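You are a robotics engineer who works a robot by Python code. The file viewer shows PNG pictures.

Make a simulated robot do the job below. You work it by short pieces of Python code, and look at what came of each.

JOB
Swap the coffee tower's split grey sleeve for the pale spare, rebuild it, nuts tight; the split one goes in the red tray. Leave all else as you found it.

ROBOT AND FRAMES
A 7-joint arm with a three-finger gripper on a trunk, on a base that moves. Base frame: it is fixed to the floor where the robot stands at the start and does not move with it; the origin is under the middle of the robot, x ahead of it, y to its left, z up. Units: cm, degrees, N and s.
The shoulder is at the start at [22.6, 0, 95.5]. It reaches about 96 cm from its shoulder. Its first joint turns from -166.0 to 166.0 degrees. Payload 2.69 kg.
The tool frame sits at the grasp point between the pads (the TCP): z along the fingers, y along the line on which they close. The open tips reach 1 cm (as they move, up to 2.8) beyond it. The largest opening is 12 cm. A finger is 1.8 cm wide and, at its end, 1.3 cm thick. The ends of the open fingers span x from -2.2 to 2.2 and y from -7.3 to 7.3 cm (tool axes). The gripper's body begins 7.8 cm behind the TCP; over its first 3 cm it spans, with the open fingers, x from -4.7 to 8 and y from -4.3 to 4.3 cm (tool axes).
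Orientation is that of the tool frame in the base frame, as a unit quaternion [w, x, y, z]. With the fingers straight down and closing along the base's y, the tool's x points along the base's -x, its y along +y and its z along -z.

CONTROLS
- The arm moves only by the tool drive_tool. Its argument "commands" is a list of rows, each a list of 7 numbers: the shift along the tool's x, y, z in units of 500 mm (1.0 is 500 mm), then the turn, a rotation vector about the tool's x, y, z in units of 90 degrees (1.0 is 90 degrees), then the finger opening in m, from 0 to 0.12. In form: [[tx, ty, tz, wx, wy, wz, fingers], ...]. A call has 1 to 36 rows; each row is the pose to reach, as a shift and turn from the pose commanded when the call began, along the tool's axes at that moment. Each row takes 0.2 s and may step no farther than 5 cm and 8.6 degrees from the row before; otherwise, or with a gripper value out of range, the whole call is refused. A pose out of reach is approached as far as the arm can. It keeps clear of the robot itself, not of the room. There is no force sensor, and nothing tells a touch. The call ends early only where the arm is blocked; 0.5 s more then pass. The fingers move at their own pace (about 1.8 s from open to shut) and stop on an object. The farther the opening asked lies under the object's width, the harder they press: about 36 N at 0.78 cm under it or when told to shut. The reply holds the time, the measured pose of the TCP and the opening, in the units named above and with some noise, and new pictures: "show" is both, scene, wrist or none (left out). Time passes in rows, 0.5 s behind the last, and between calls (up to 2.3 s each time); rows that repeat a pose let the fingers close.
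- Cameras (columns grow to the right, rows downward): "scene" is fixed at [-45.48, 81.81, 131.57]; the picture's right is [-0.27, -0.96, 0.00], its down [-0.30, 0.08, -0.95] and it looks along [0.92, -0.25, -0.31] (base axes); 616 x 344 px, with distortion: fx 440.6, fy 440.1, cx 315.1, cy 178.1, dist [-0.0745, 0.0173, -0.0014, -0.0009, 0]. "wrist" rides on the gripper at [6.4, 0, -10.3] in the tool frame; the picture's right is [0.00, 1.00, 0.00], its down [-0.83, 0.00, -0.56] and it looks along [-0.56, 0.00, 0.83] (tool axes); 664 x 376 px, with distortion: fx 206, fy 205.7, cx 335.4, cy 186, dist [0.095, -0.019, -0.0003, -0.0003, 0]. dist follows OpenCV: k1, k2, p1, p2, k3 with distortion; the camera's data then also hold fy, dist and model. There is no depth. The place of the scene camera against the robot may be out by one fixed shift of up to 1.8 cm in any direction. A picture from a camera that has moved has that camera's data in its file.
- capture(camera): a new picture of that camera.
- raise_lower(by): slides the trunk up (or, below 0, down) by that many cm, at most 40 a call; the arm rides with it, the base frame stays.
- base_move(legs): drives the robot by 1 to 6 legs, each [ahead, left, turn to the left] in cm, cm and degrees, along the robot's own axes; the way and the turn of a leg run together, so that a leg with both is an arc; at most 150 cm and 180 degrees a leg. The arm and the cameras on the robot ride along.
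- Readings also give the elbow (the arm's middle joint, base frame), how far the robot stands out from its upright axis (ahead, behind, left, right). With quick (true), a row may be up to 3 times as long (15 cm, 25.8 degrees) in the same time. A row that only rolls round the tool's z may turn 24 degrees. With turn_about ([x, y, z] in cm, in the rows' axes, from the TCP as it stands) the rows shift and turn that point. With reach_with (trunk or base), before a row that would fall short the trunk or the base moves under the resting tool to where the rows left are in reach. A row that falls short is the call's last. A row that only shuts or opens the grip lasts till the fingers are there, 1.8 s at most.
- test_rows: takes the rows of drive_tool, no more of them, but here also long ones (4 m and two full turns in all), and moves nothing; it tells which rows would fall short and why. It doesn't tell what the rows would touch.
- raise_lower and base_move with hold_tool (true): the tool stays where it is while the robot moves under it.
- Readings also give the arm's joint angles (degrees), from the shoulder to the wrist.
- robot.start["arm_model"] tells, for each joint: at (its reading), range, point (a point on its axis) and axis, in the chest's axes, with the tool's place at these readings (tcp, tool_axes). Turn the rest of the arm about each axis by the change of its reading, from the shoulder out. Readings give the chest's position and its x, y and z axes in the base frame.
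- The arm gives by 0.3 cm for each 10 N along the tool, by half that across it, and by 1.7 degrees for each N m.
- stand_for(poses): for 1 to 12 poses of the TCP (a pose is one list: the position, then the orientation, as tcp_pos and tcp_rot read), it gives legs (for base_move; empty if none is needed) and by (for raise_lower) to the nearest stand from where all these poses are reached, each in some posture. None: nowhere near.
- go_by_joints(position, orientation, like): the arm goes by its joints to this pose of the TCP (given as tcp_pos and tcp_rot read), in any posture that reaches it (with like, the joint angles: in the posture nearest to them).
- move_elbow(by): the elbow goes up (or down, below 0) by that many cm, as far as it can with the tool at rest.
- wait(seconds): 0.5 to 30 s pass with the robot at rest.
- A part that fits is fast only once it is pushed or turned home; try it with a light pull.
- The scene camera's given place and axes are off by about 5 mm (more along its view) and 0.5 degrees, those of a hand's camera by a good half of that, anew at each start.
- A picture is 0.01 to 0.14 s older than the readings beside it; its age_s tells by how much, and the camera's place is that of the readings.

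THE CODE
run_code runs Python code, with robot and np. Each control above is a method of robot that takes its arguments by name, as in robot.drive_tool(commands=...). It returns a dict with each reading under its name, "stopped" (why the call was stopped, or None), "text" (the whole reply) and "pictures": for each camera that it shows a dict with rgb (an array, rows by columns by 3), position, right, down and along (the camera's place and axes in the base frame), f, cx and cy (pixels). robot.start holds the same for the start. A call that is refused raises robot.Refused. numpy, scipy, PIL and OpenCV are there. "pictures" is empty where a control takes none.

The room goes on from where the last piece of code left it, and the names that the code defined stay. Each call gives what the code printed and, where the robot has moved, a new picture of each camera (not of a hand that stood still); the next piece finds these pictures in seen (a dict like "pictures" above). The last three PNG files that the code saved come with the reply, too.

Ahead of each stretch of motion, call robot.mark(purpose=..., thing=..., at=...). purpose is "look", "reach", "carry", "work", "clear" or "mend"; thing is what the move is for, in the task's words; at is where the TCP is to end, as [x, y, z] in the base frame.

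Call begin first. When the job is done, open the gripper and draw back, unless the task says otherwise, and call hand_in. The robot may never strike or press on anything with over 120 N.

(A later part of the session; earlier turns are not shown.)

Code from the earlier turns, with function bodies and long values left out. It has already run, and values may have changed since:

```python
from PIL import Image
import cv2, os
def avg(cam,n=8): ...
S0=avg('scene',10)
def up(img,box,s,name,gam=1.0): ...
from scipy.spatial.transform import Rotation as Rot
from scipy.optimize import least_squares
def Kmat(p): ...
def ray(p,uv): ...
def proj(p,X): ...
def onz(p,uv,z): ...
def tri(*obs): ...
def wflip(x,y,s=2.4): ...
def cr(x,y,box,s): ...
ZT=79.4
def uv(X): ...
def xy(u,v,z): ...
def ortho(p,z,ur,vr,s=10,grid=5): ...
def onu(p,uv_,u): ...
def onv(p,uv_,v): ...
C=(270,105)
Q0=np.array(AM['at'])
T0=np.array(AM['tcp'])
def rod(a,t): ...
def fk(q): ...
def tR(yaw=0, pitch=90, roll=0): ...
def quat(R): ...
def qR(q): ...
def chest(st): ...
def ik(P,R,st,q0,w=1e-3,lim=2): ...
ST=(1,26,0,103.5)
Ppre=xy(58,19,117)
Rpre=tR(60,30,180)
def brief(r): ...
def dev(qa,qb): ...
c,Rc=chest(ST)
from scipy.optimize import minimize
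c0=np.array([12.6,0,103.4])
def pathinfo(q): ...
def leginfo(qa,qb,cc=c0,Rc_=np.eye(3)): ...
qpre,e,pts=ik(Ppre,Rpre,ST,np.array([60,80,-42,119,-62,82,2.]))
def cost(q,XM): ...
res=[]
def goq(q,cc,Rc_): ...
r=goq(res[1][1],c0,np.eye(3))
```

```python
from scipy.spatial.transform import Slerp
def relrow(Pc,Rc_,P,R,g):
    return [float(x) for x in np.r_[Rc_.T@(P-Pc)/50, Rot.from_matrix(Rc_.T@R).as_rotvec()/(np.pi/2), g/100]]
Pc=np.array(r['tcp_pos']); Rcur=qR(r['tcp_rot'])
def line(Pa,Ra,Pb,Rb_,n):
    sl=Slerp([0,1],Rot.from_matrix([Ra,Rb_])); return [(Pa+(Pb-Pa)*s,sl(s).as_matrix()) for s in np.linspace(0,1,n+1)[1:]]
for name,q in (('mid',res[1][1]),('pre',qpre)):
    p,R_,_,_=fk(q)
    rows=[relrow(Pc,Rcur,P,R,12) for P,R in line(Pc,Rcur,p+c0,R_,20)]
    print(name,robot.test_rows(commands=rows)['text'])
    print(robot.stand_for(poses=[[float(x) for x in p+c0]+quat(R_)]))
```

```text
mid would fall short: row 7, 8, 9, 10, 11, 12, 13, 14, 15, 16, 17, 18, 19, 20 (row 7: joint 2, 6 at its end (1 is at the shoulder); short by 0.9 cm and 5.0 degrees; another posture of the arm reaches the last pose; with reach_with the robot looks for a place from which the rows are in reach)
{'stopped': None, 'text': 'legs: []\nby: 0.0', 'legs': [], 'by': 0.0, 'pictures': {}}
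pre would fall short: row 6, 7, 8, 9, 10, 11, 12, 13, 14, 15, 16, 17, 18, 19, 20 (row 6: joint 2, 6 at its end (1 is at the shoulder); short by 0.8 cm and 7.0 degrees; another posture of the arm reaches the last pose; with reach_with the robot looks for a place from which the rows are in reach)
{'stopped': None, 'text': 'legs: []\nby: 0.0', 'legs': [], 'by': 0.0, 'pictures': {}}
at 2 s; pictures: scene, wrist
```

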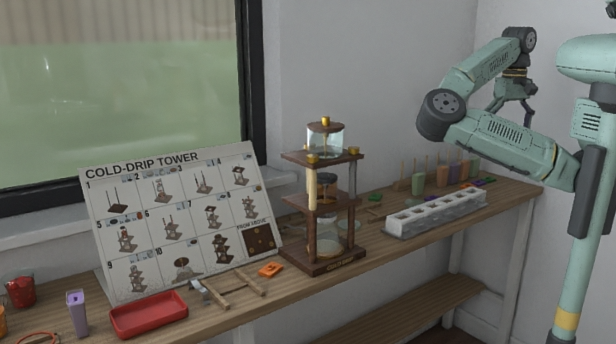

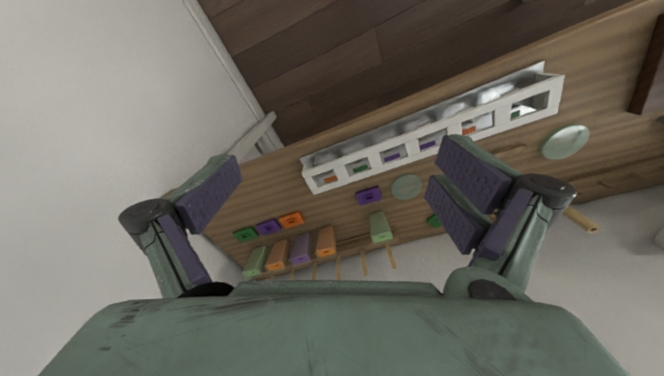

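```python
cands=[[25,68,-5,90,-12,103,35],[22,70,0,85,-5,100,40],[30,70,-12,85,-20,100,30],[20,72,0,78,0,100,43],[25,75,-10,72,-15,95,35],[20,75,0,65,0,90,43]]
for q in cands:
    q=np.array(q,float); p,R_,pts,_=fk(q)
    print(q,leginfo(Q0,q),leginfo(q,qpre),uv(p+c0),'z',uv(R_[:,2]),'elbow',uv(pts[3]+c0),'wrist',uv(pts[5]+c0))
done=False
for q in cands:
    q=np.array(q,float)
    if leginfo(Q0,q)[2]<12 or leginfo(Q0,q)[1]<29: continue
    try:
        r=goq(q,c0,np.eye(3)); done=True; print('went',q); break
    except robot.Refused as e: print(q,e)
```

```text
[ 25.  68.  -5.  90. -12. 103.  35.] [ 13.77  28.75  14.6   44.39  -4.4  -44.53] [  3.69  38.51  18.27  16.26   0.   -45.47] [ 45.69 -24.66 128.23] z [-0.52  0.84  0.13] elbow [ 44.36 -34.26  93.18] wrist [ 57.91 -44.53 125.11]
[ 22.  70.   0.  85.  -5. 100.  40.] [ 11.62  31.37  15.01  42.3   -4.36 -46.43] [  6.1   37.82  17.88  21.98   0.   -47.13] [ 44.11 -29.02 131.59] z [-0.62  0.74  0.26] elbow [ 45.69 -33.45  94.41] wrist [ 58.76 -46.43 125.54]
[ 30.  70. -12.  85. -20. 100.  30.] [ 19.25  27.72  15.93  54.31  -5.31 -46.19] [  2.03  39.57  20.25  13.84   0.   -46.92] [ 51.95 -24.24 128.73] z [-0.32  0.93  0.17] elbow [ 42.58 -36.2   94.34] wrist [ 59.44 -46.19 124.74]
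[ 20.  72.   0.  78.   0. 100.  43.] [ 10.94  33.98  15.18  42.02  -4.73 -47.07] [  7.25  39.07  17.8   24.5    0.   -48.27] [ 45.97 -32.04 133.09] z [-0.69  0.64  0.34] elbow [ 46.75 -32.76  95.63] wrist [ 62.2  -47.07 125.05]
[ 25.  75. -10.  72. -15.  95.  35.] [ 19.72  31.21  17.53  57.59  -6.06 -47.53] [  3.32  39.57  19.93  20.54   0.   -49.01] [ 55.95 -27.81 134.75] z [-0.37  0.84  0.4 ] elbow [ 45.24 -34.77  97.44] wrist [ 64.58 -47.53 125.23]
[20. 75.  0. 65.  0. 90. 43.] [ 14.11  37.47  16.5   50.76  -5.65 -50.57] [  8.48  39.57  18.75  30.71   0.   -52.04] [ 52.75 -38.31 137.93] z [-0.56  0.52  0.64] elbow [ 47.01 -33.01  97.49] wrist [ 65.98 -50.57 122.8 ]
[ 22.  70.   0.  85.  -5. 100.  40.] it found no way there; nothing moved
[ 20.  72.   0.  78.   0. 100.  43.] it found no way there; nothing moved
[ 25.  75. -10.  72. -15.  95.  35.] it found no way there; nothing moved
[20. 75.  0. 65.  0. 90. 43.] it found no way there; nothing moved
at 2 s; pictures: scene, wrist
```

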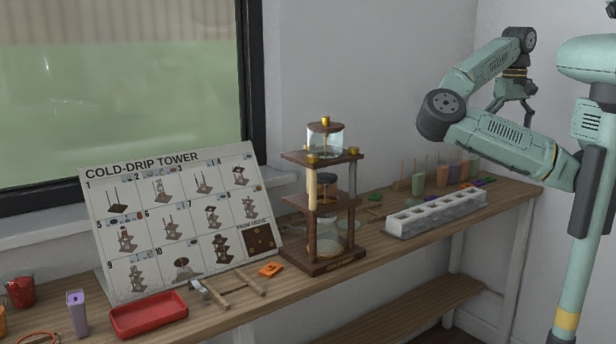

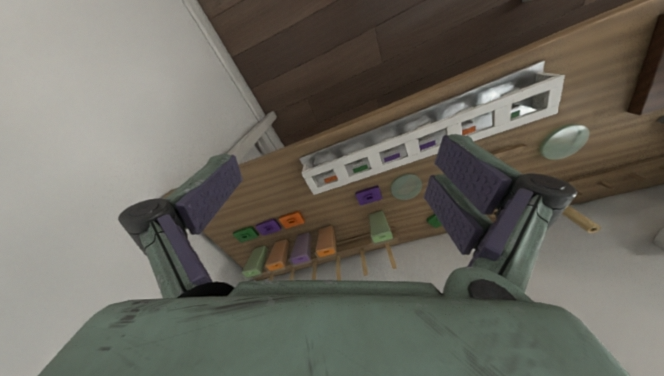

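```python
qm=np.array([20,66,0,90,0,106,43.])
print(leginfo(Q0,qm),leginfo(qm,qpre))
for s in (0.85,0.7,0.55,0.4,0.25):
    q=Q0+(qm-Q0)*s
    try:
        r=goq(q,c0,np.eye(3)); print('went',s,q); break
    except robot.Refused as e: print(s,q,e)
```

```text
[  8.62  31.86  13.18  35.47  -3.84 -44.22] [  6.65  35.67  16.33  21.19   0.   -45.55]
t 3.8 stop None | uvz [ 37.77 -26.99 127.61] grip 12.01 q [-34.0, 103.3, 62.9, 94.1, -23.8, 115.2, 108.0] elbow [ 55.28  -5.16 113.  ] trunk [-61.2, 0.1]
went 0.85 [  7.77  71.8    7.51  94.47   8.18 107.25  52.82]
at 4 s; pictures: scene, wrist
```

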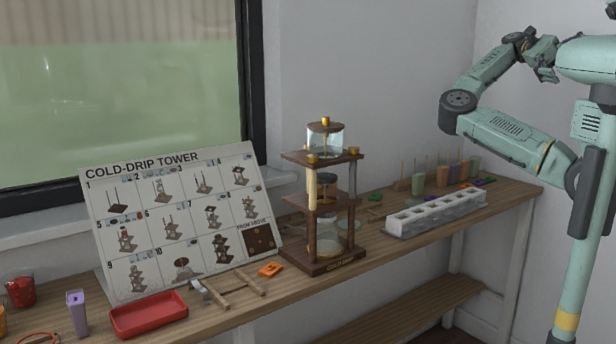

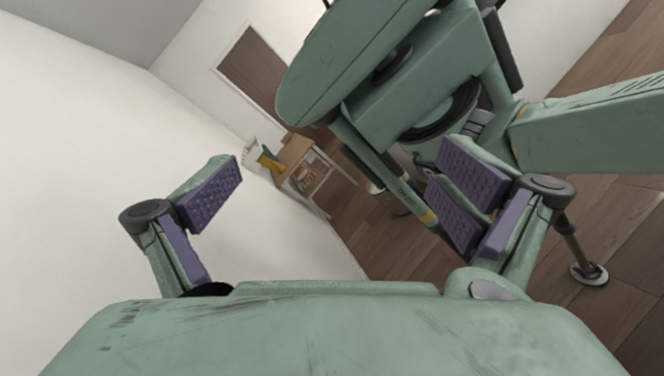

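```python
W2=seen['wrist']
up(W2['rgb'],(250,0,664,376),3.5,'a.png',0.8)
print('foot',onz(W2,(588,273),0),uv(onz(W2,(588,273),0)))
qc=np.array(r['joint angles']); Pl,Rl,_,_=fk(qc); q=qc.copy()
print(Pl+c0, r['tcp_pos'])
for q3 in (50,40,30,20,10,0,-10,-20,-30):
    def f(q):
        p,r_,_,_=fk(q); return np.r_[p-Pl,20*Rot.from_matrix(r_@Rl.T).as_rotvec(),q[2]-q3]
    s=least_squares(f,q); q=s.x; print(np.round(q),uv(fk(q)[2][3]+c0))
```

```text
foot [10.78 15.17  0.  ] [15.81  9.8   0.  ]
[ 45.29 -10.36 127.59] [45.28, -10.24, 127.61]
[-26.  91.  50.  94. -16. 110.  93.] [ 56.88  -9.61 106.24]
[-18.  84.  40.  94. -10. 108.  82.] [ 56.63 -13.76 102.07]
[-11.  78.  30.  94.  -4. 107.  72.] [ 55.52 -18.03  99.04]
[ -3.  75.  20.  94.   2. 107.  63.] [ 53.8  -22.19  97.  ]
[  6.  72.  10.  94.   7. 107.  55.] [ 51.63 -26.16  95.84]
[ 14.  72.  -0.  94.  12. 109.  47.] [ 49.08 -29.9   95.46]
[ 22.  72. -10.  94.  16. 111.  38.] [ 46.21 -33.4   95.84]
[ 31.  75. -20.  94.  21. 113.  30.] [ 43.01 -36.61  97.  ]
[ 39.  78. -30.  94.  25. 117.  21.] [ 39.5  -39.43  99.04]
at 4 s; pictures: a.png
```

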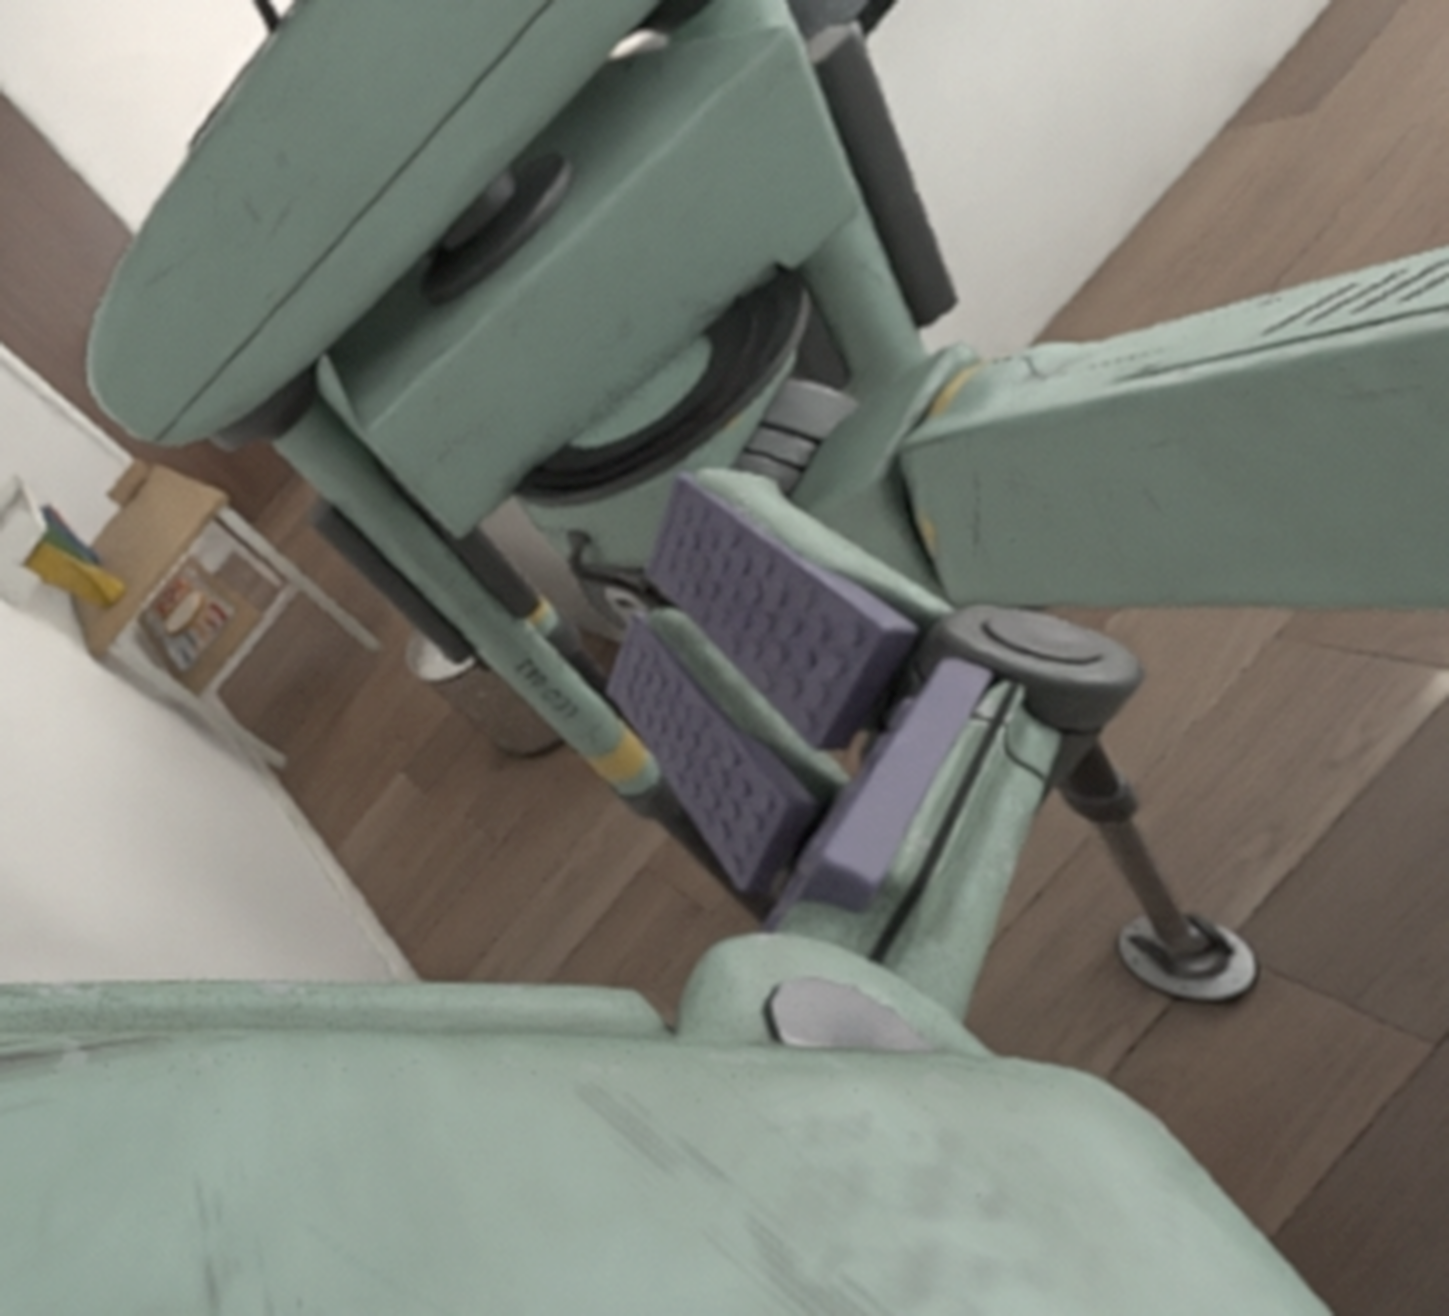

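```python
r=robot.move_elbow(by=-18); brief(r); print(r['text'])
qc=np.array(r['joint angles'])
if qc[2]<25:
    print(leginfo(qc,qpre))
    try: r=goq(qpre,c0,np.eye(3))
    except robot.Refused as e: print(e)
```

```text
t 5.8 stop None | uvz [ 37.7  -26.99 127.48] grip 12.01 q [5.8, 71.8, 9.7, 94.8, 7.1, 107.1, 54.6] elbow [ 51.56 -26.14  96.04] trunk [-61.2, 0.1]
time: 5.8
tcp_pos: [45.21, -10.27, 127.48]
tcp_rot: [-0.636, 0.29, 0.675, -0.237]
grip_width: 12.01
joint angles: [5.8, 71.8, 9.7, 94.8, 7.1, 107.1, 54.6]
elbow: [57.66, -4.12, 96.04]
trunk travel left (down, up): [-61.2, 0.1]
robot x, y, heading: [0.26, 0.22, -0.2]
stands out: [72.7, 30.6, 30.6, 30.6]
chest position: [12.61, 0.02, 103.67]
chest axes: [[1.0, 0.0001, 0.0], [-0.0001, 1.0, -0.0002], [0.0, 0.0002, 1.0]]
[  9.39  30.13  14.43  29.71   0.   -44.1 ]
t 9.6 stop None | uvz [ 49.93 -28.66 116.83] grip 12.01 q [99.8, 93.7, -50.0, 118.8, -34.8, 69.0, -29.0] elbow [  3.95 -40.71 107.99] trunk [-61.2, 0.1]
at 10 s; pictures: scene, wrist
```

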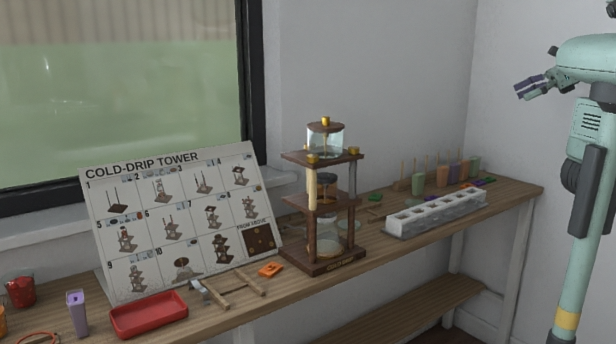

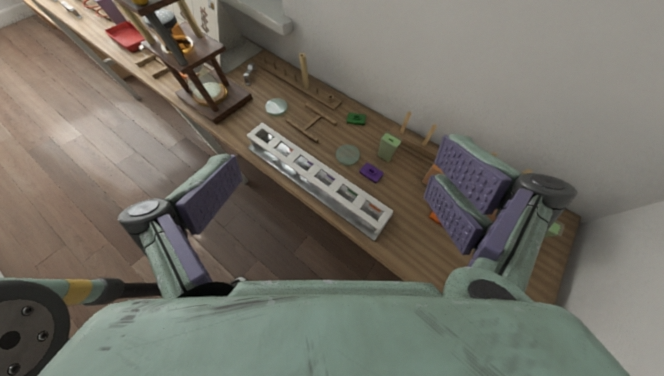

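```python
W3=avg('wrist',4)
r=robot.base_move(legs=[[-4.2,25.9,22.8]]); brief(r); print(r['text'])
W4=avg('wrist',6); S4=avg('scene',6)
up(W4['rgb'],(150,0,500,290),4.5,'a.png',0.85)
```

```text
t 12.3 stop None | uvz [ 58.17  19.55 116.91] grip 12.01 q [99.8, 93.7, -49.9, 118.8, -34.8, 69.0, -29.0] elbow [ 20.26  -9.44 108.14] trunk [-61.3, 0.0]
time: 12.3
tcp_pos: [46.05, 40.57, 116.91]
tcp_rot: [-0.332, 0.647, 0.574, 0.376]
grip_width: 12.01
joint angles: [99.8, 93.7, -49.9, 118.8, -34.8, 69.0, -29.0]
elbow: [22.33, -0.85, 108.14]
trunk travel left (down, up): [-61.3, 0.0]
robot x, y, heading: [-9.04, 24.73, 23.1]
stands out: [64.4, 30.6, 30.6, 42.6]
chest position: [2.45, 29.61, 103.51]
chest axes: [[0.9196, 0.3929, 0.0], [-0.3929, 0.9196, 0.0005], [0.0002, -0.0004, 1.0]]
at 12 s; pictures: scene, wrist, a.png
```

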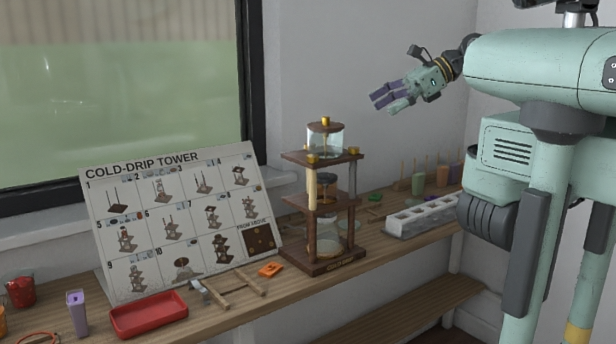

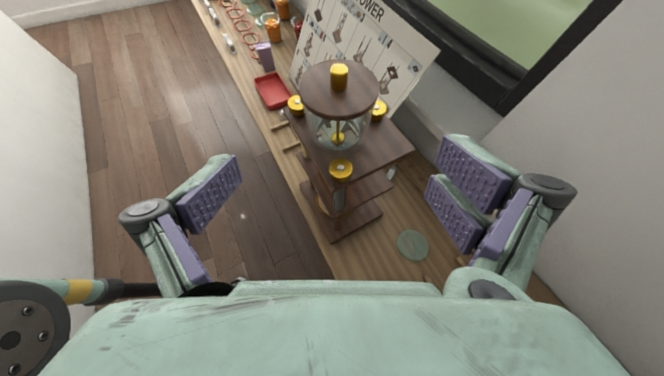

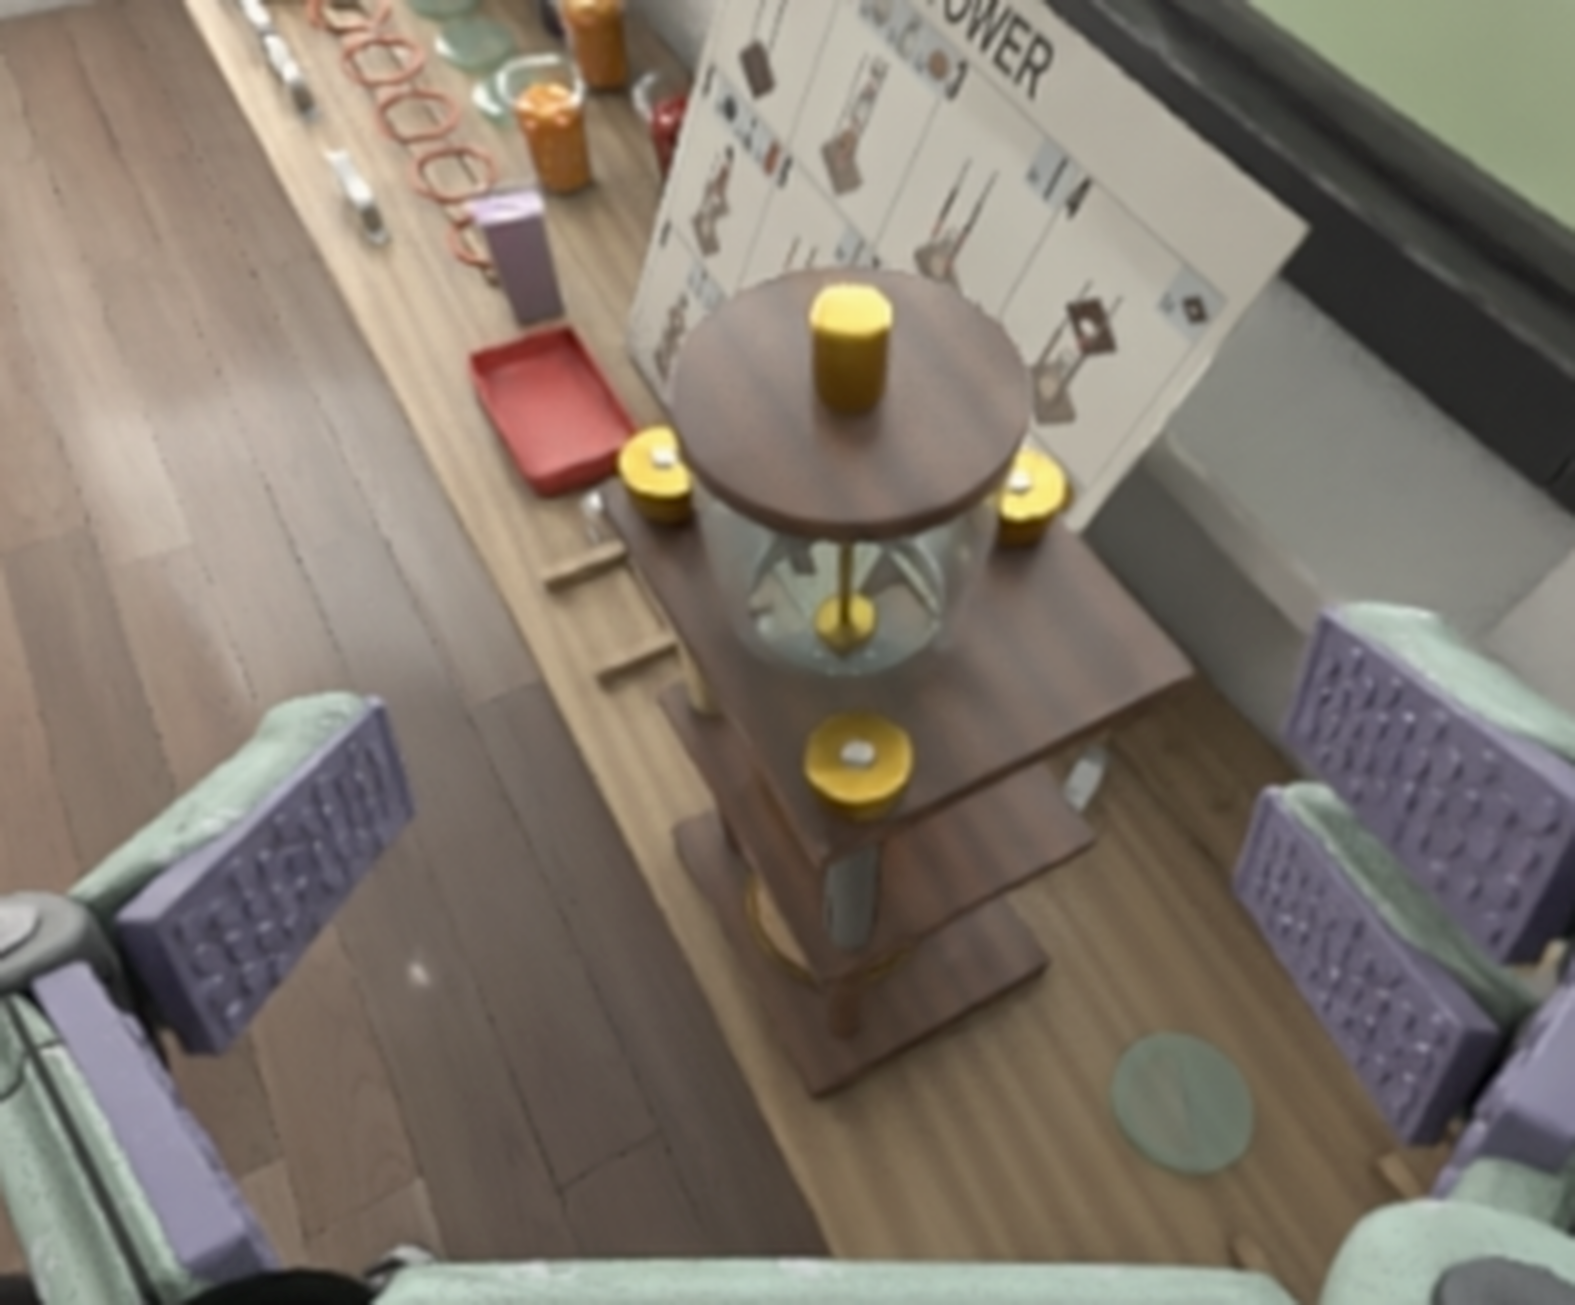

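```python
def avg(cam,n=8):
    ps=[robot.capture(camera=cam)['pictures'][cam] for i in range(n)]
    q=dict(ps[-1]); f=np.mean([p['rgb'].astype(np.float32) for p in ps],0)
    q['rgb']=np.clip(f+.5,0,255).astype(np.uint8); q['f32']=f
    q['position']=np.mean([p['position'] for p in ps],0); q['sd']=np.std([p['position'] for p in ps],0)
    M=Rot.from_matrix([np.stack([p['right'],p['down'],p['along']],1) for p in ps]).mean().as_matrix()
    q['right'],q['down'],q['along']=M.T
    return q
W4=avg('wrist',12); print(W4['position'],W4['sd'])
print(robot.capture(camera='wrist').keys())
A=(150,0)
pts={'nutFR':((857,752),(922,466)),'nutFL':((662,458),(472,552)),'knobtop':((851,308),(612,133)),'plateFR':((822,862),(1035,545)),'plateFL':((603,490),(478,660))}
for n,(a,b) in pts.items():
    X,e=tri((W4,cr(*a,A,4.5)),(S0,cr(*b,C,11))); print(n,uv(X),e)
for n,a,z in [('nutB',(1020,482),107.1),('plateBR',(1193,667),105.6),('coaster',(1183,1102),79.8),('baseFR',(818,1095),79.4),('baseBR',(1047,968),79.4),('tray1',(470,355),81.8),('tray2',(565,328),81.8),('tray3',(530,480),81.8)]:
    print(n,uv(onz(W4,cr(*a,A,4.5),z)))
up(W4['rgb'],(275,50,425,200),9,'a.png',0.8)
Image.fromarray(ortho(W3,ZT,(50,95),(-25,35),22)).save('b.png')
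```

```text
[ 45.42  34.95 127.55] [0. 0. 0.]
dict_keys(['stopped', 'text', 'taken', 'pictures'])
nutFR [ 62.    25.11 107.08] [0.3, 0.3]
nutFL [ 62.11  36.88 107.15] [0.24, 0.24]
knobtop [ 65.05  30.91 114.35] [0.22, 0.22]
plateFR [ 60.09  23.54 105.45] [0.25, 0.25]
plateFL [ 60.37  38.15 105.61] [0.29, 0.29]
nutB [ 71.23  31.11 107.1 ]
plateBR [ 72.56  23.83 105.6 ]
coaster [75.16 13.99 79.8 ]
baseFR [59.5  23.17 79.4 ]
baseBR [73.54 22.97 79.4 ]
tray1 [63.23 80.47 81.8 ]
tray2 [70.24 80.07 81.8 ]
tray3 [62.35 67.44 81.8 ]
at 12 s; pictures: a.png, b.png
```

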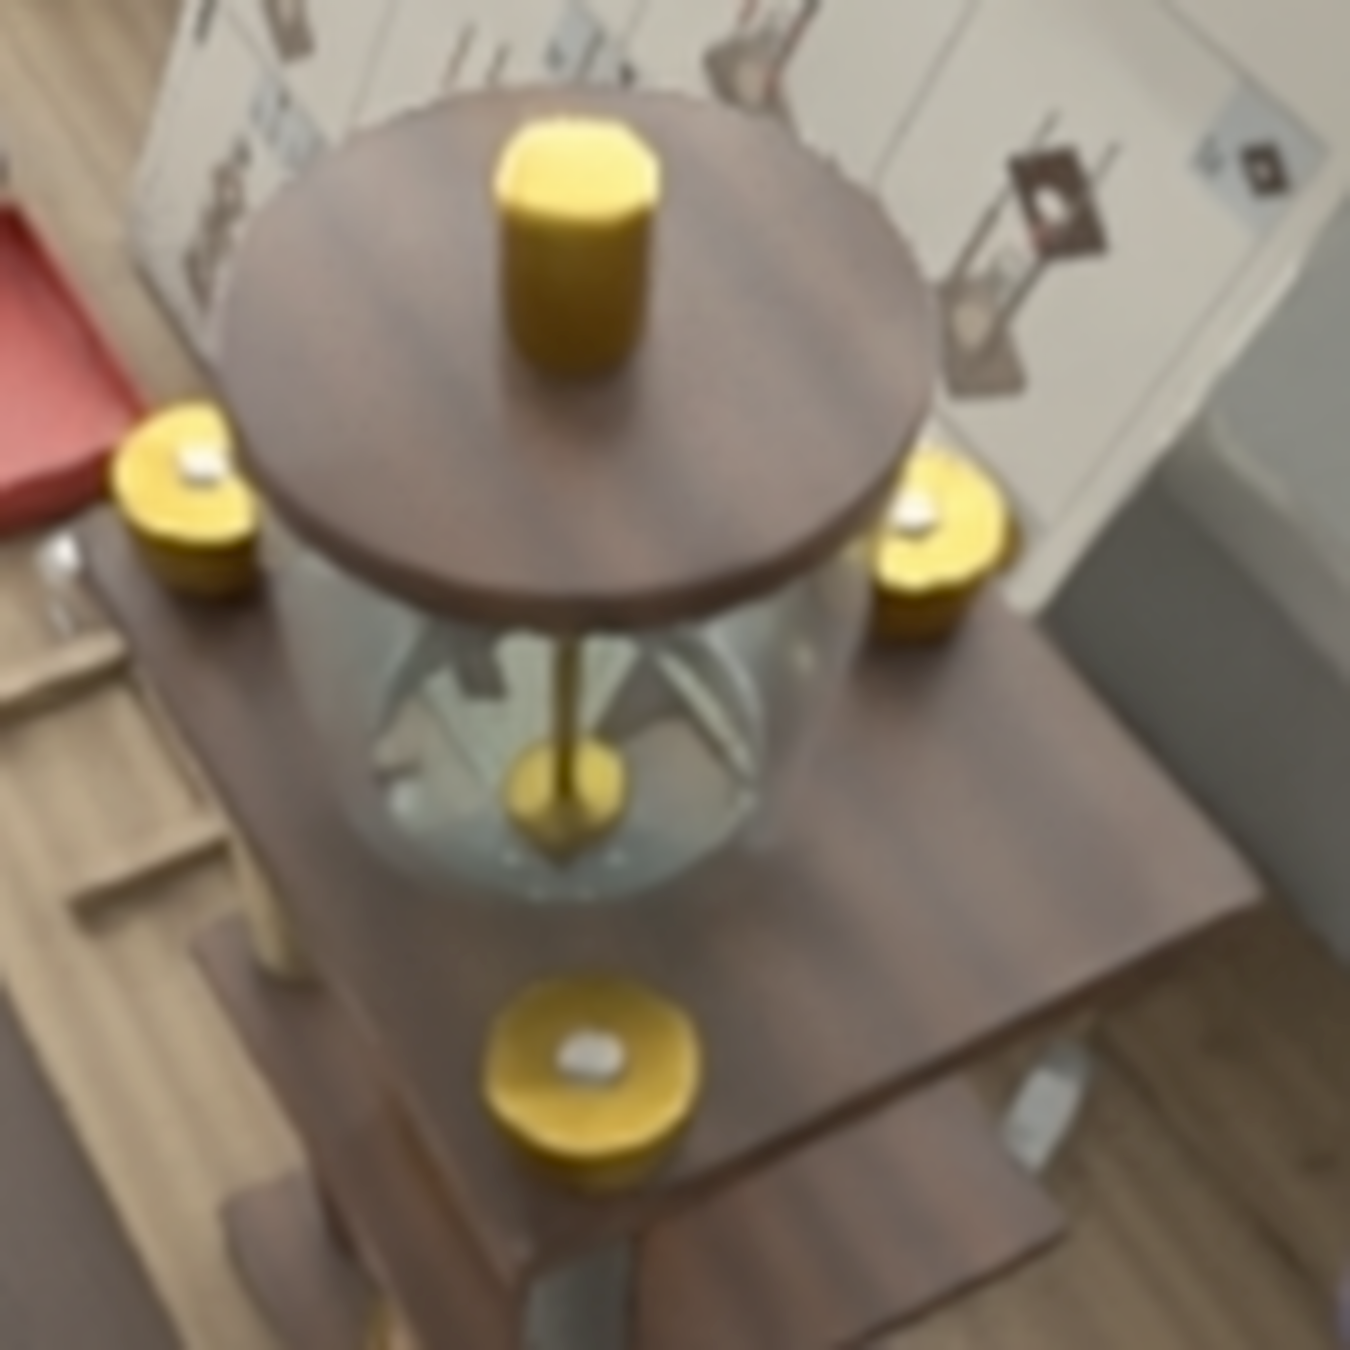

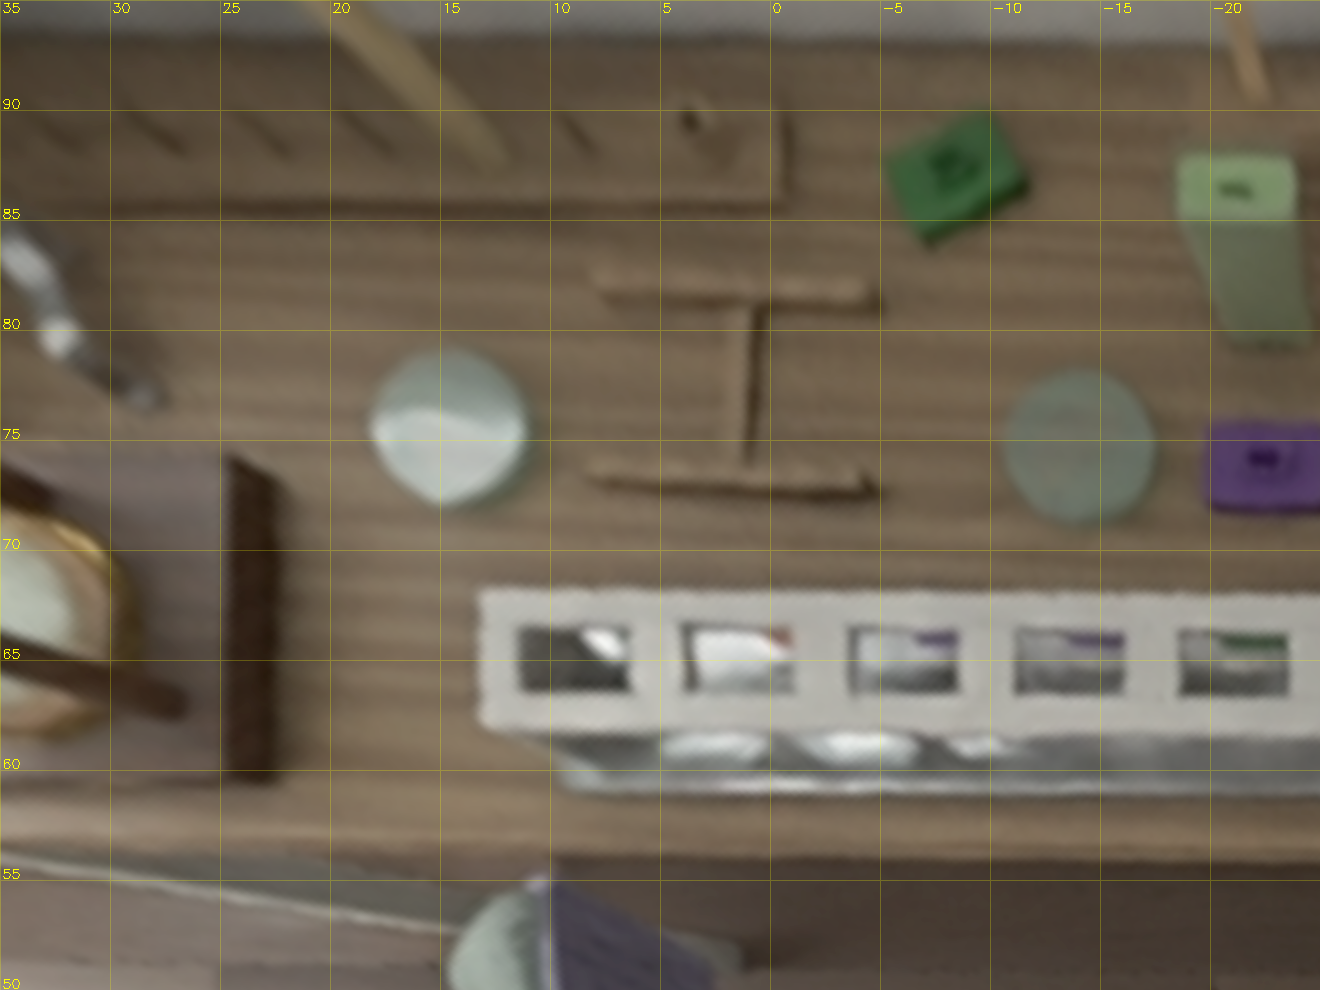

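```python
def circ(u,v,z,r,n=72):
    a=np.linspace(0,2*np.pi,n+1); return np.array([xy(u+r*np.cos(t),v+r*np.sin(t),z) for t in a])
def show(p,box,s,curves,name,gam=0.8):
    x0,y0,x1,y1=box
    im=cv2.resize(p['rgb'][y0:y1,x0:x1],None,fx=s,fy=s,interpolation=cv2.INTER_CUBIC)
    im=(255*(im/255.)**gam).astype(np.uint8).copy()
    for cu in curves:
        col=(255,0,0)
        if isinstance(cu,tuple): cu,col=cu
        q=(proj(p,cu)-[x0,y0]+.5)*s-.5
        if len(q)==1: cv2.drawMarker(im,tuple(int(round(t)) for t in q[0]),col,cv2.MARKER_CROSS,12,1)
        else: cv2.polylines(im,[np.round(q*16).astype(np.int32)],False,col,1,cv2.LINE_AA,4)
    Image.fromarray(im).save(name)
def fitcirc(p,pts,z):
    X=np.array([uv(onz(p,q,z))[:2] for q in pts]); A_=np.c_[2*X,np.ones(len(X))]; s=np.linalg.lstsq(A_,(X**2).sum(1),rcond=None)[0]
    r=np.sqrt(s[2]+s[0]**2+s[1]**2); return np.r_[s[:2],r,np.std(np.linalg.norm(X-s[:2],axis=1))]
D=(275,50)
lid=[cr(*q,D,9) for q in [(220,345),(260,220),(400,115),(570,85),(750,120),(880,200),(940,345),(900,460),(760,560),(570,598),(400,565),(260,470)]]
for z in (112.1,112.4,112.7): print('lid',z,fitcirc(W4,lid,z))
nut=[cr(*q,D,9) for q in [(487,1070),(520,1003),(595,977),(670,1003),(700,1070),(668,1130),(595,1153),(520,1130)]]
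print('nut',fitcirc(W4,nut,107.0))
kn=[cr(*q,D,9) for q in [(497,180),(530,127),(578,117),(630,128),(659,180),(630,212),(578,220),(525,210)]]
for z in (114.1,114.35,114.6): print('knob',z,fitcirc(W4,kn,z))
f=fitcirc(W4,lid,112.4)
# silhouette rays of the jar: distance from its axis
for q in [(262,560),(275,630),(300,720),(330,800),(880,560),(862,660),(830,745),(800,830)]:
    o,d=ray(W4,cr(*q,D,9)); cxy=xy(f[0],f[1],0); t=((cxy-o)[:2]@d[:2])/(d[:2]@d[:2]); X=o+t*d; print(q,round(np.linalg.norm((X-cxy)[:2]),2),round(X[2],2))
im=W4['f32'][50:200,275:425]; im=cv2.resize(im,None,fx=9,fy=9,interpolation=cv2.INTER_CUBIC); Image.fromarray(np.clip((im-50)*2.6,0,255).astype(np.uint8)).save('a.png')
im=S0['f32'][110:175,295:355]; im=cv2.resize(im,None,fx=20,fy=20,interpolation=cv2.INTER_CUBIC); Image.fromarray(np.clip((im-30)*1.6,0,255).astype(np.uint8)).save('b.png')
```

```text
lid 112.1 [65.58 31.63  4.31  0.04]
lid 112.4 [65.38 31.3   4.23  0.04]
lid 112.7 [65.18 30.97  4.14  0.03]
nut [62.26 25.25  1.36  0.02]
knob 114.1 [65.47 31.49  0.87  0.03]
knob 114.35 [65.28 31.18  0.85  0.03]
knob 114.6 [65.09 30.86  0.84  0.03]
(262, 560) 4.12 109.57
(275, 630) 4.11 108.35
(300, 720) 3.98 106.55
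(330, 800) 3.73 104.68
(880, 560) 4.05 109.75
(862, 660) 4.1 108.01
(830, 745) 3.92 106.22
(800, 830) 3.73 104.19
at 12 s; pictures: a.png, b.png
```

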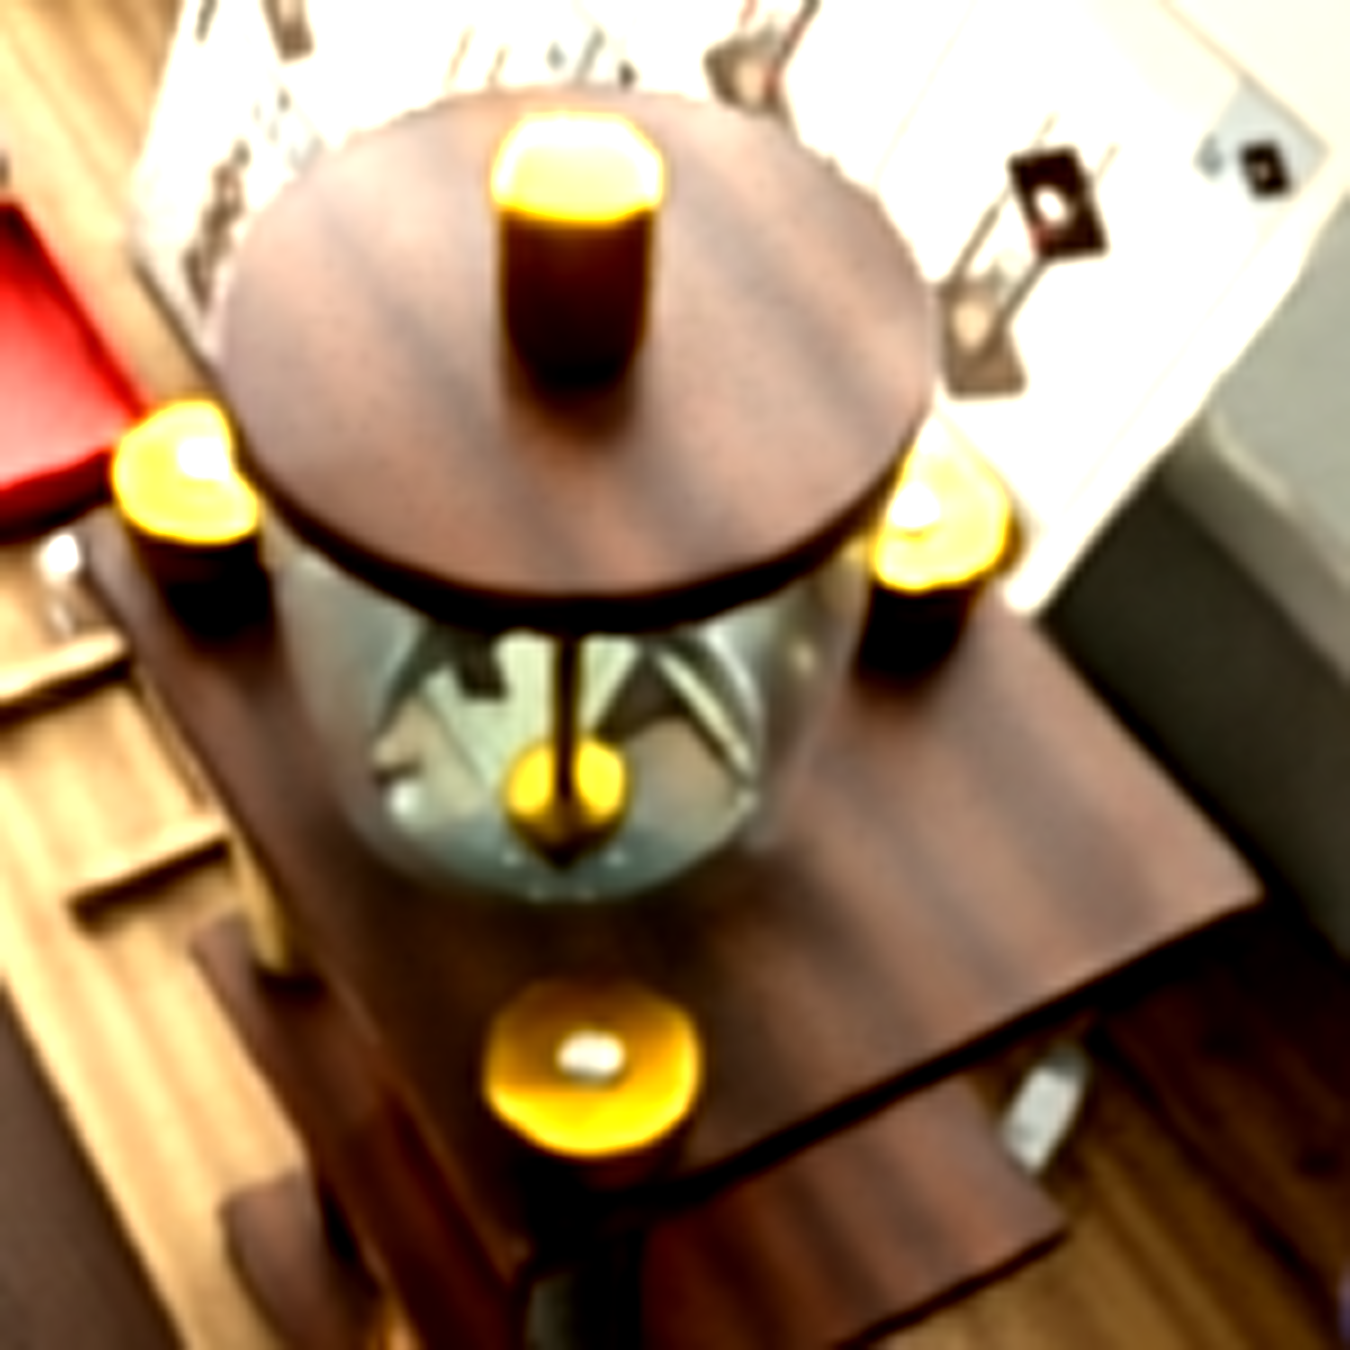

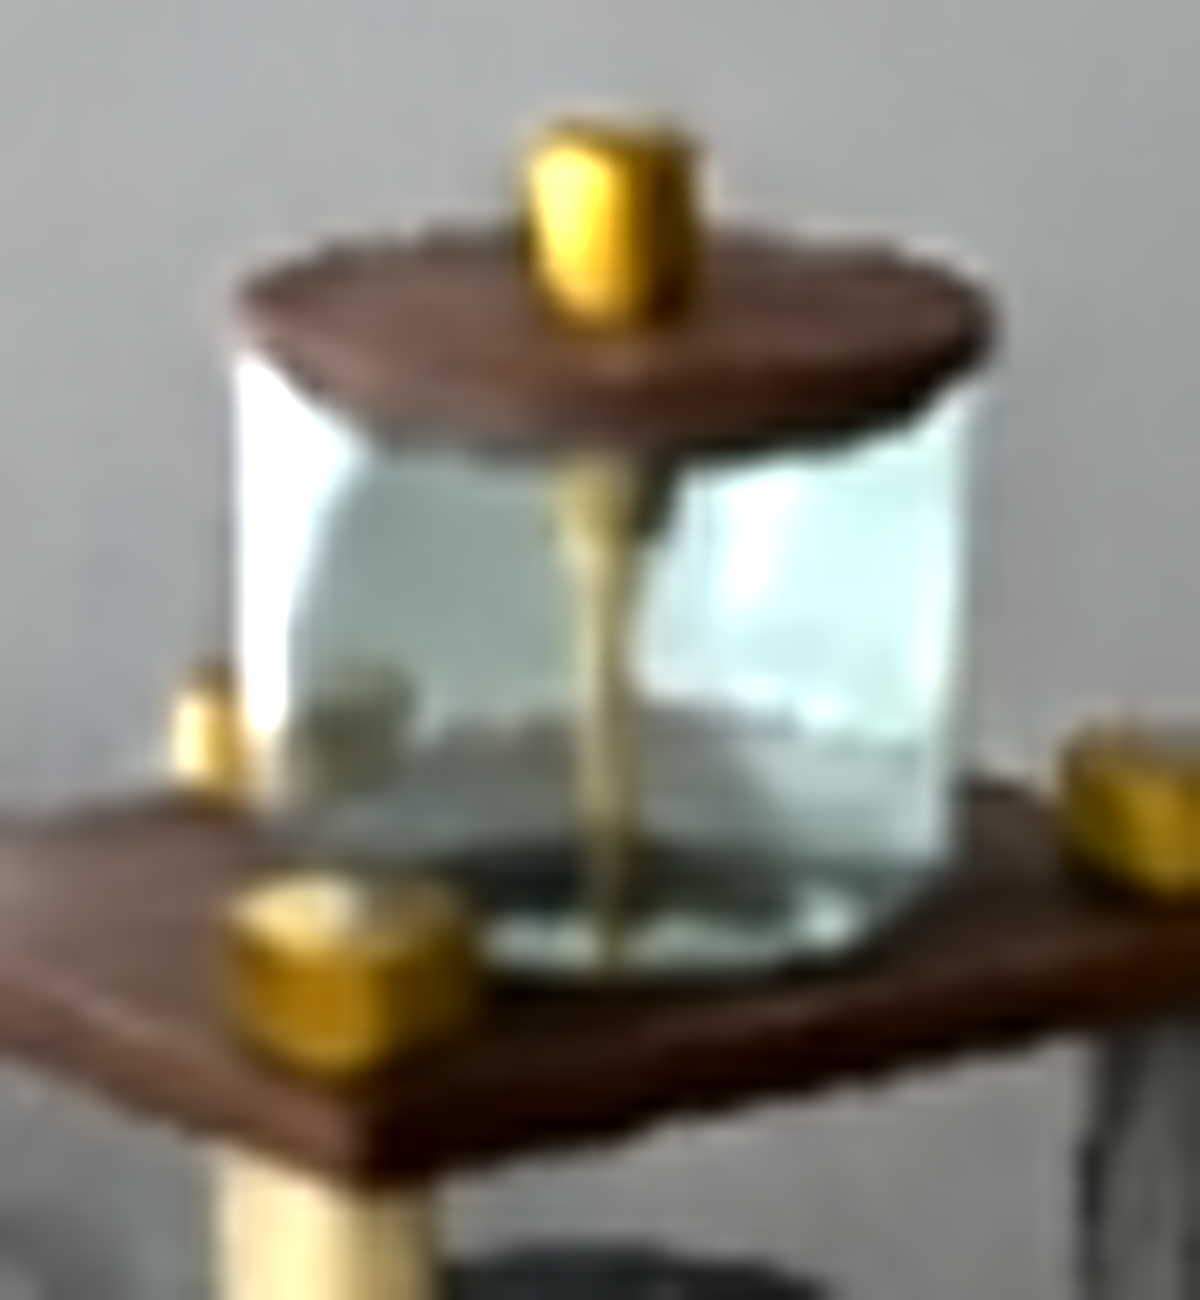

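```python
up(W3['rgb'],(140,0,380,160),6,'a.png',0.75)
up(S4['rgb'],(355,30,485,130),11,'b.png',0.8)
up(W4['rgb'],(100,120,600,310),3.2,'c.png',0.8)
```

```text
at 12 s; pictures: a.png, b.png, c.png
```

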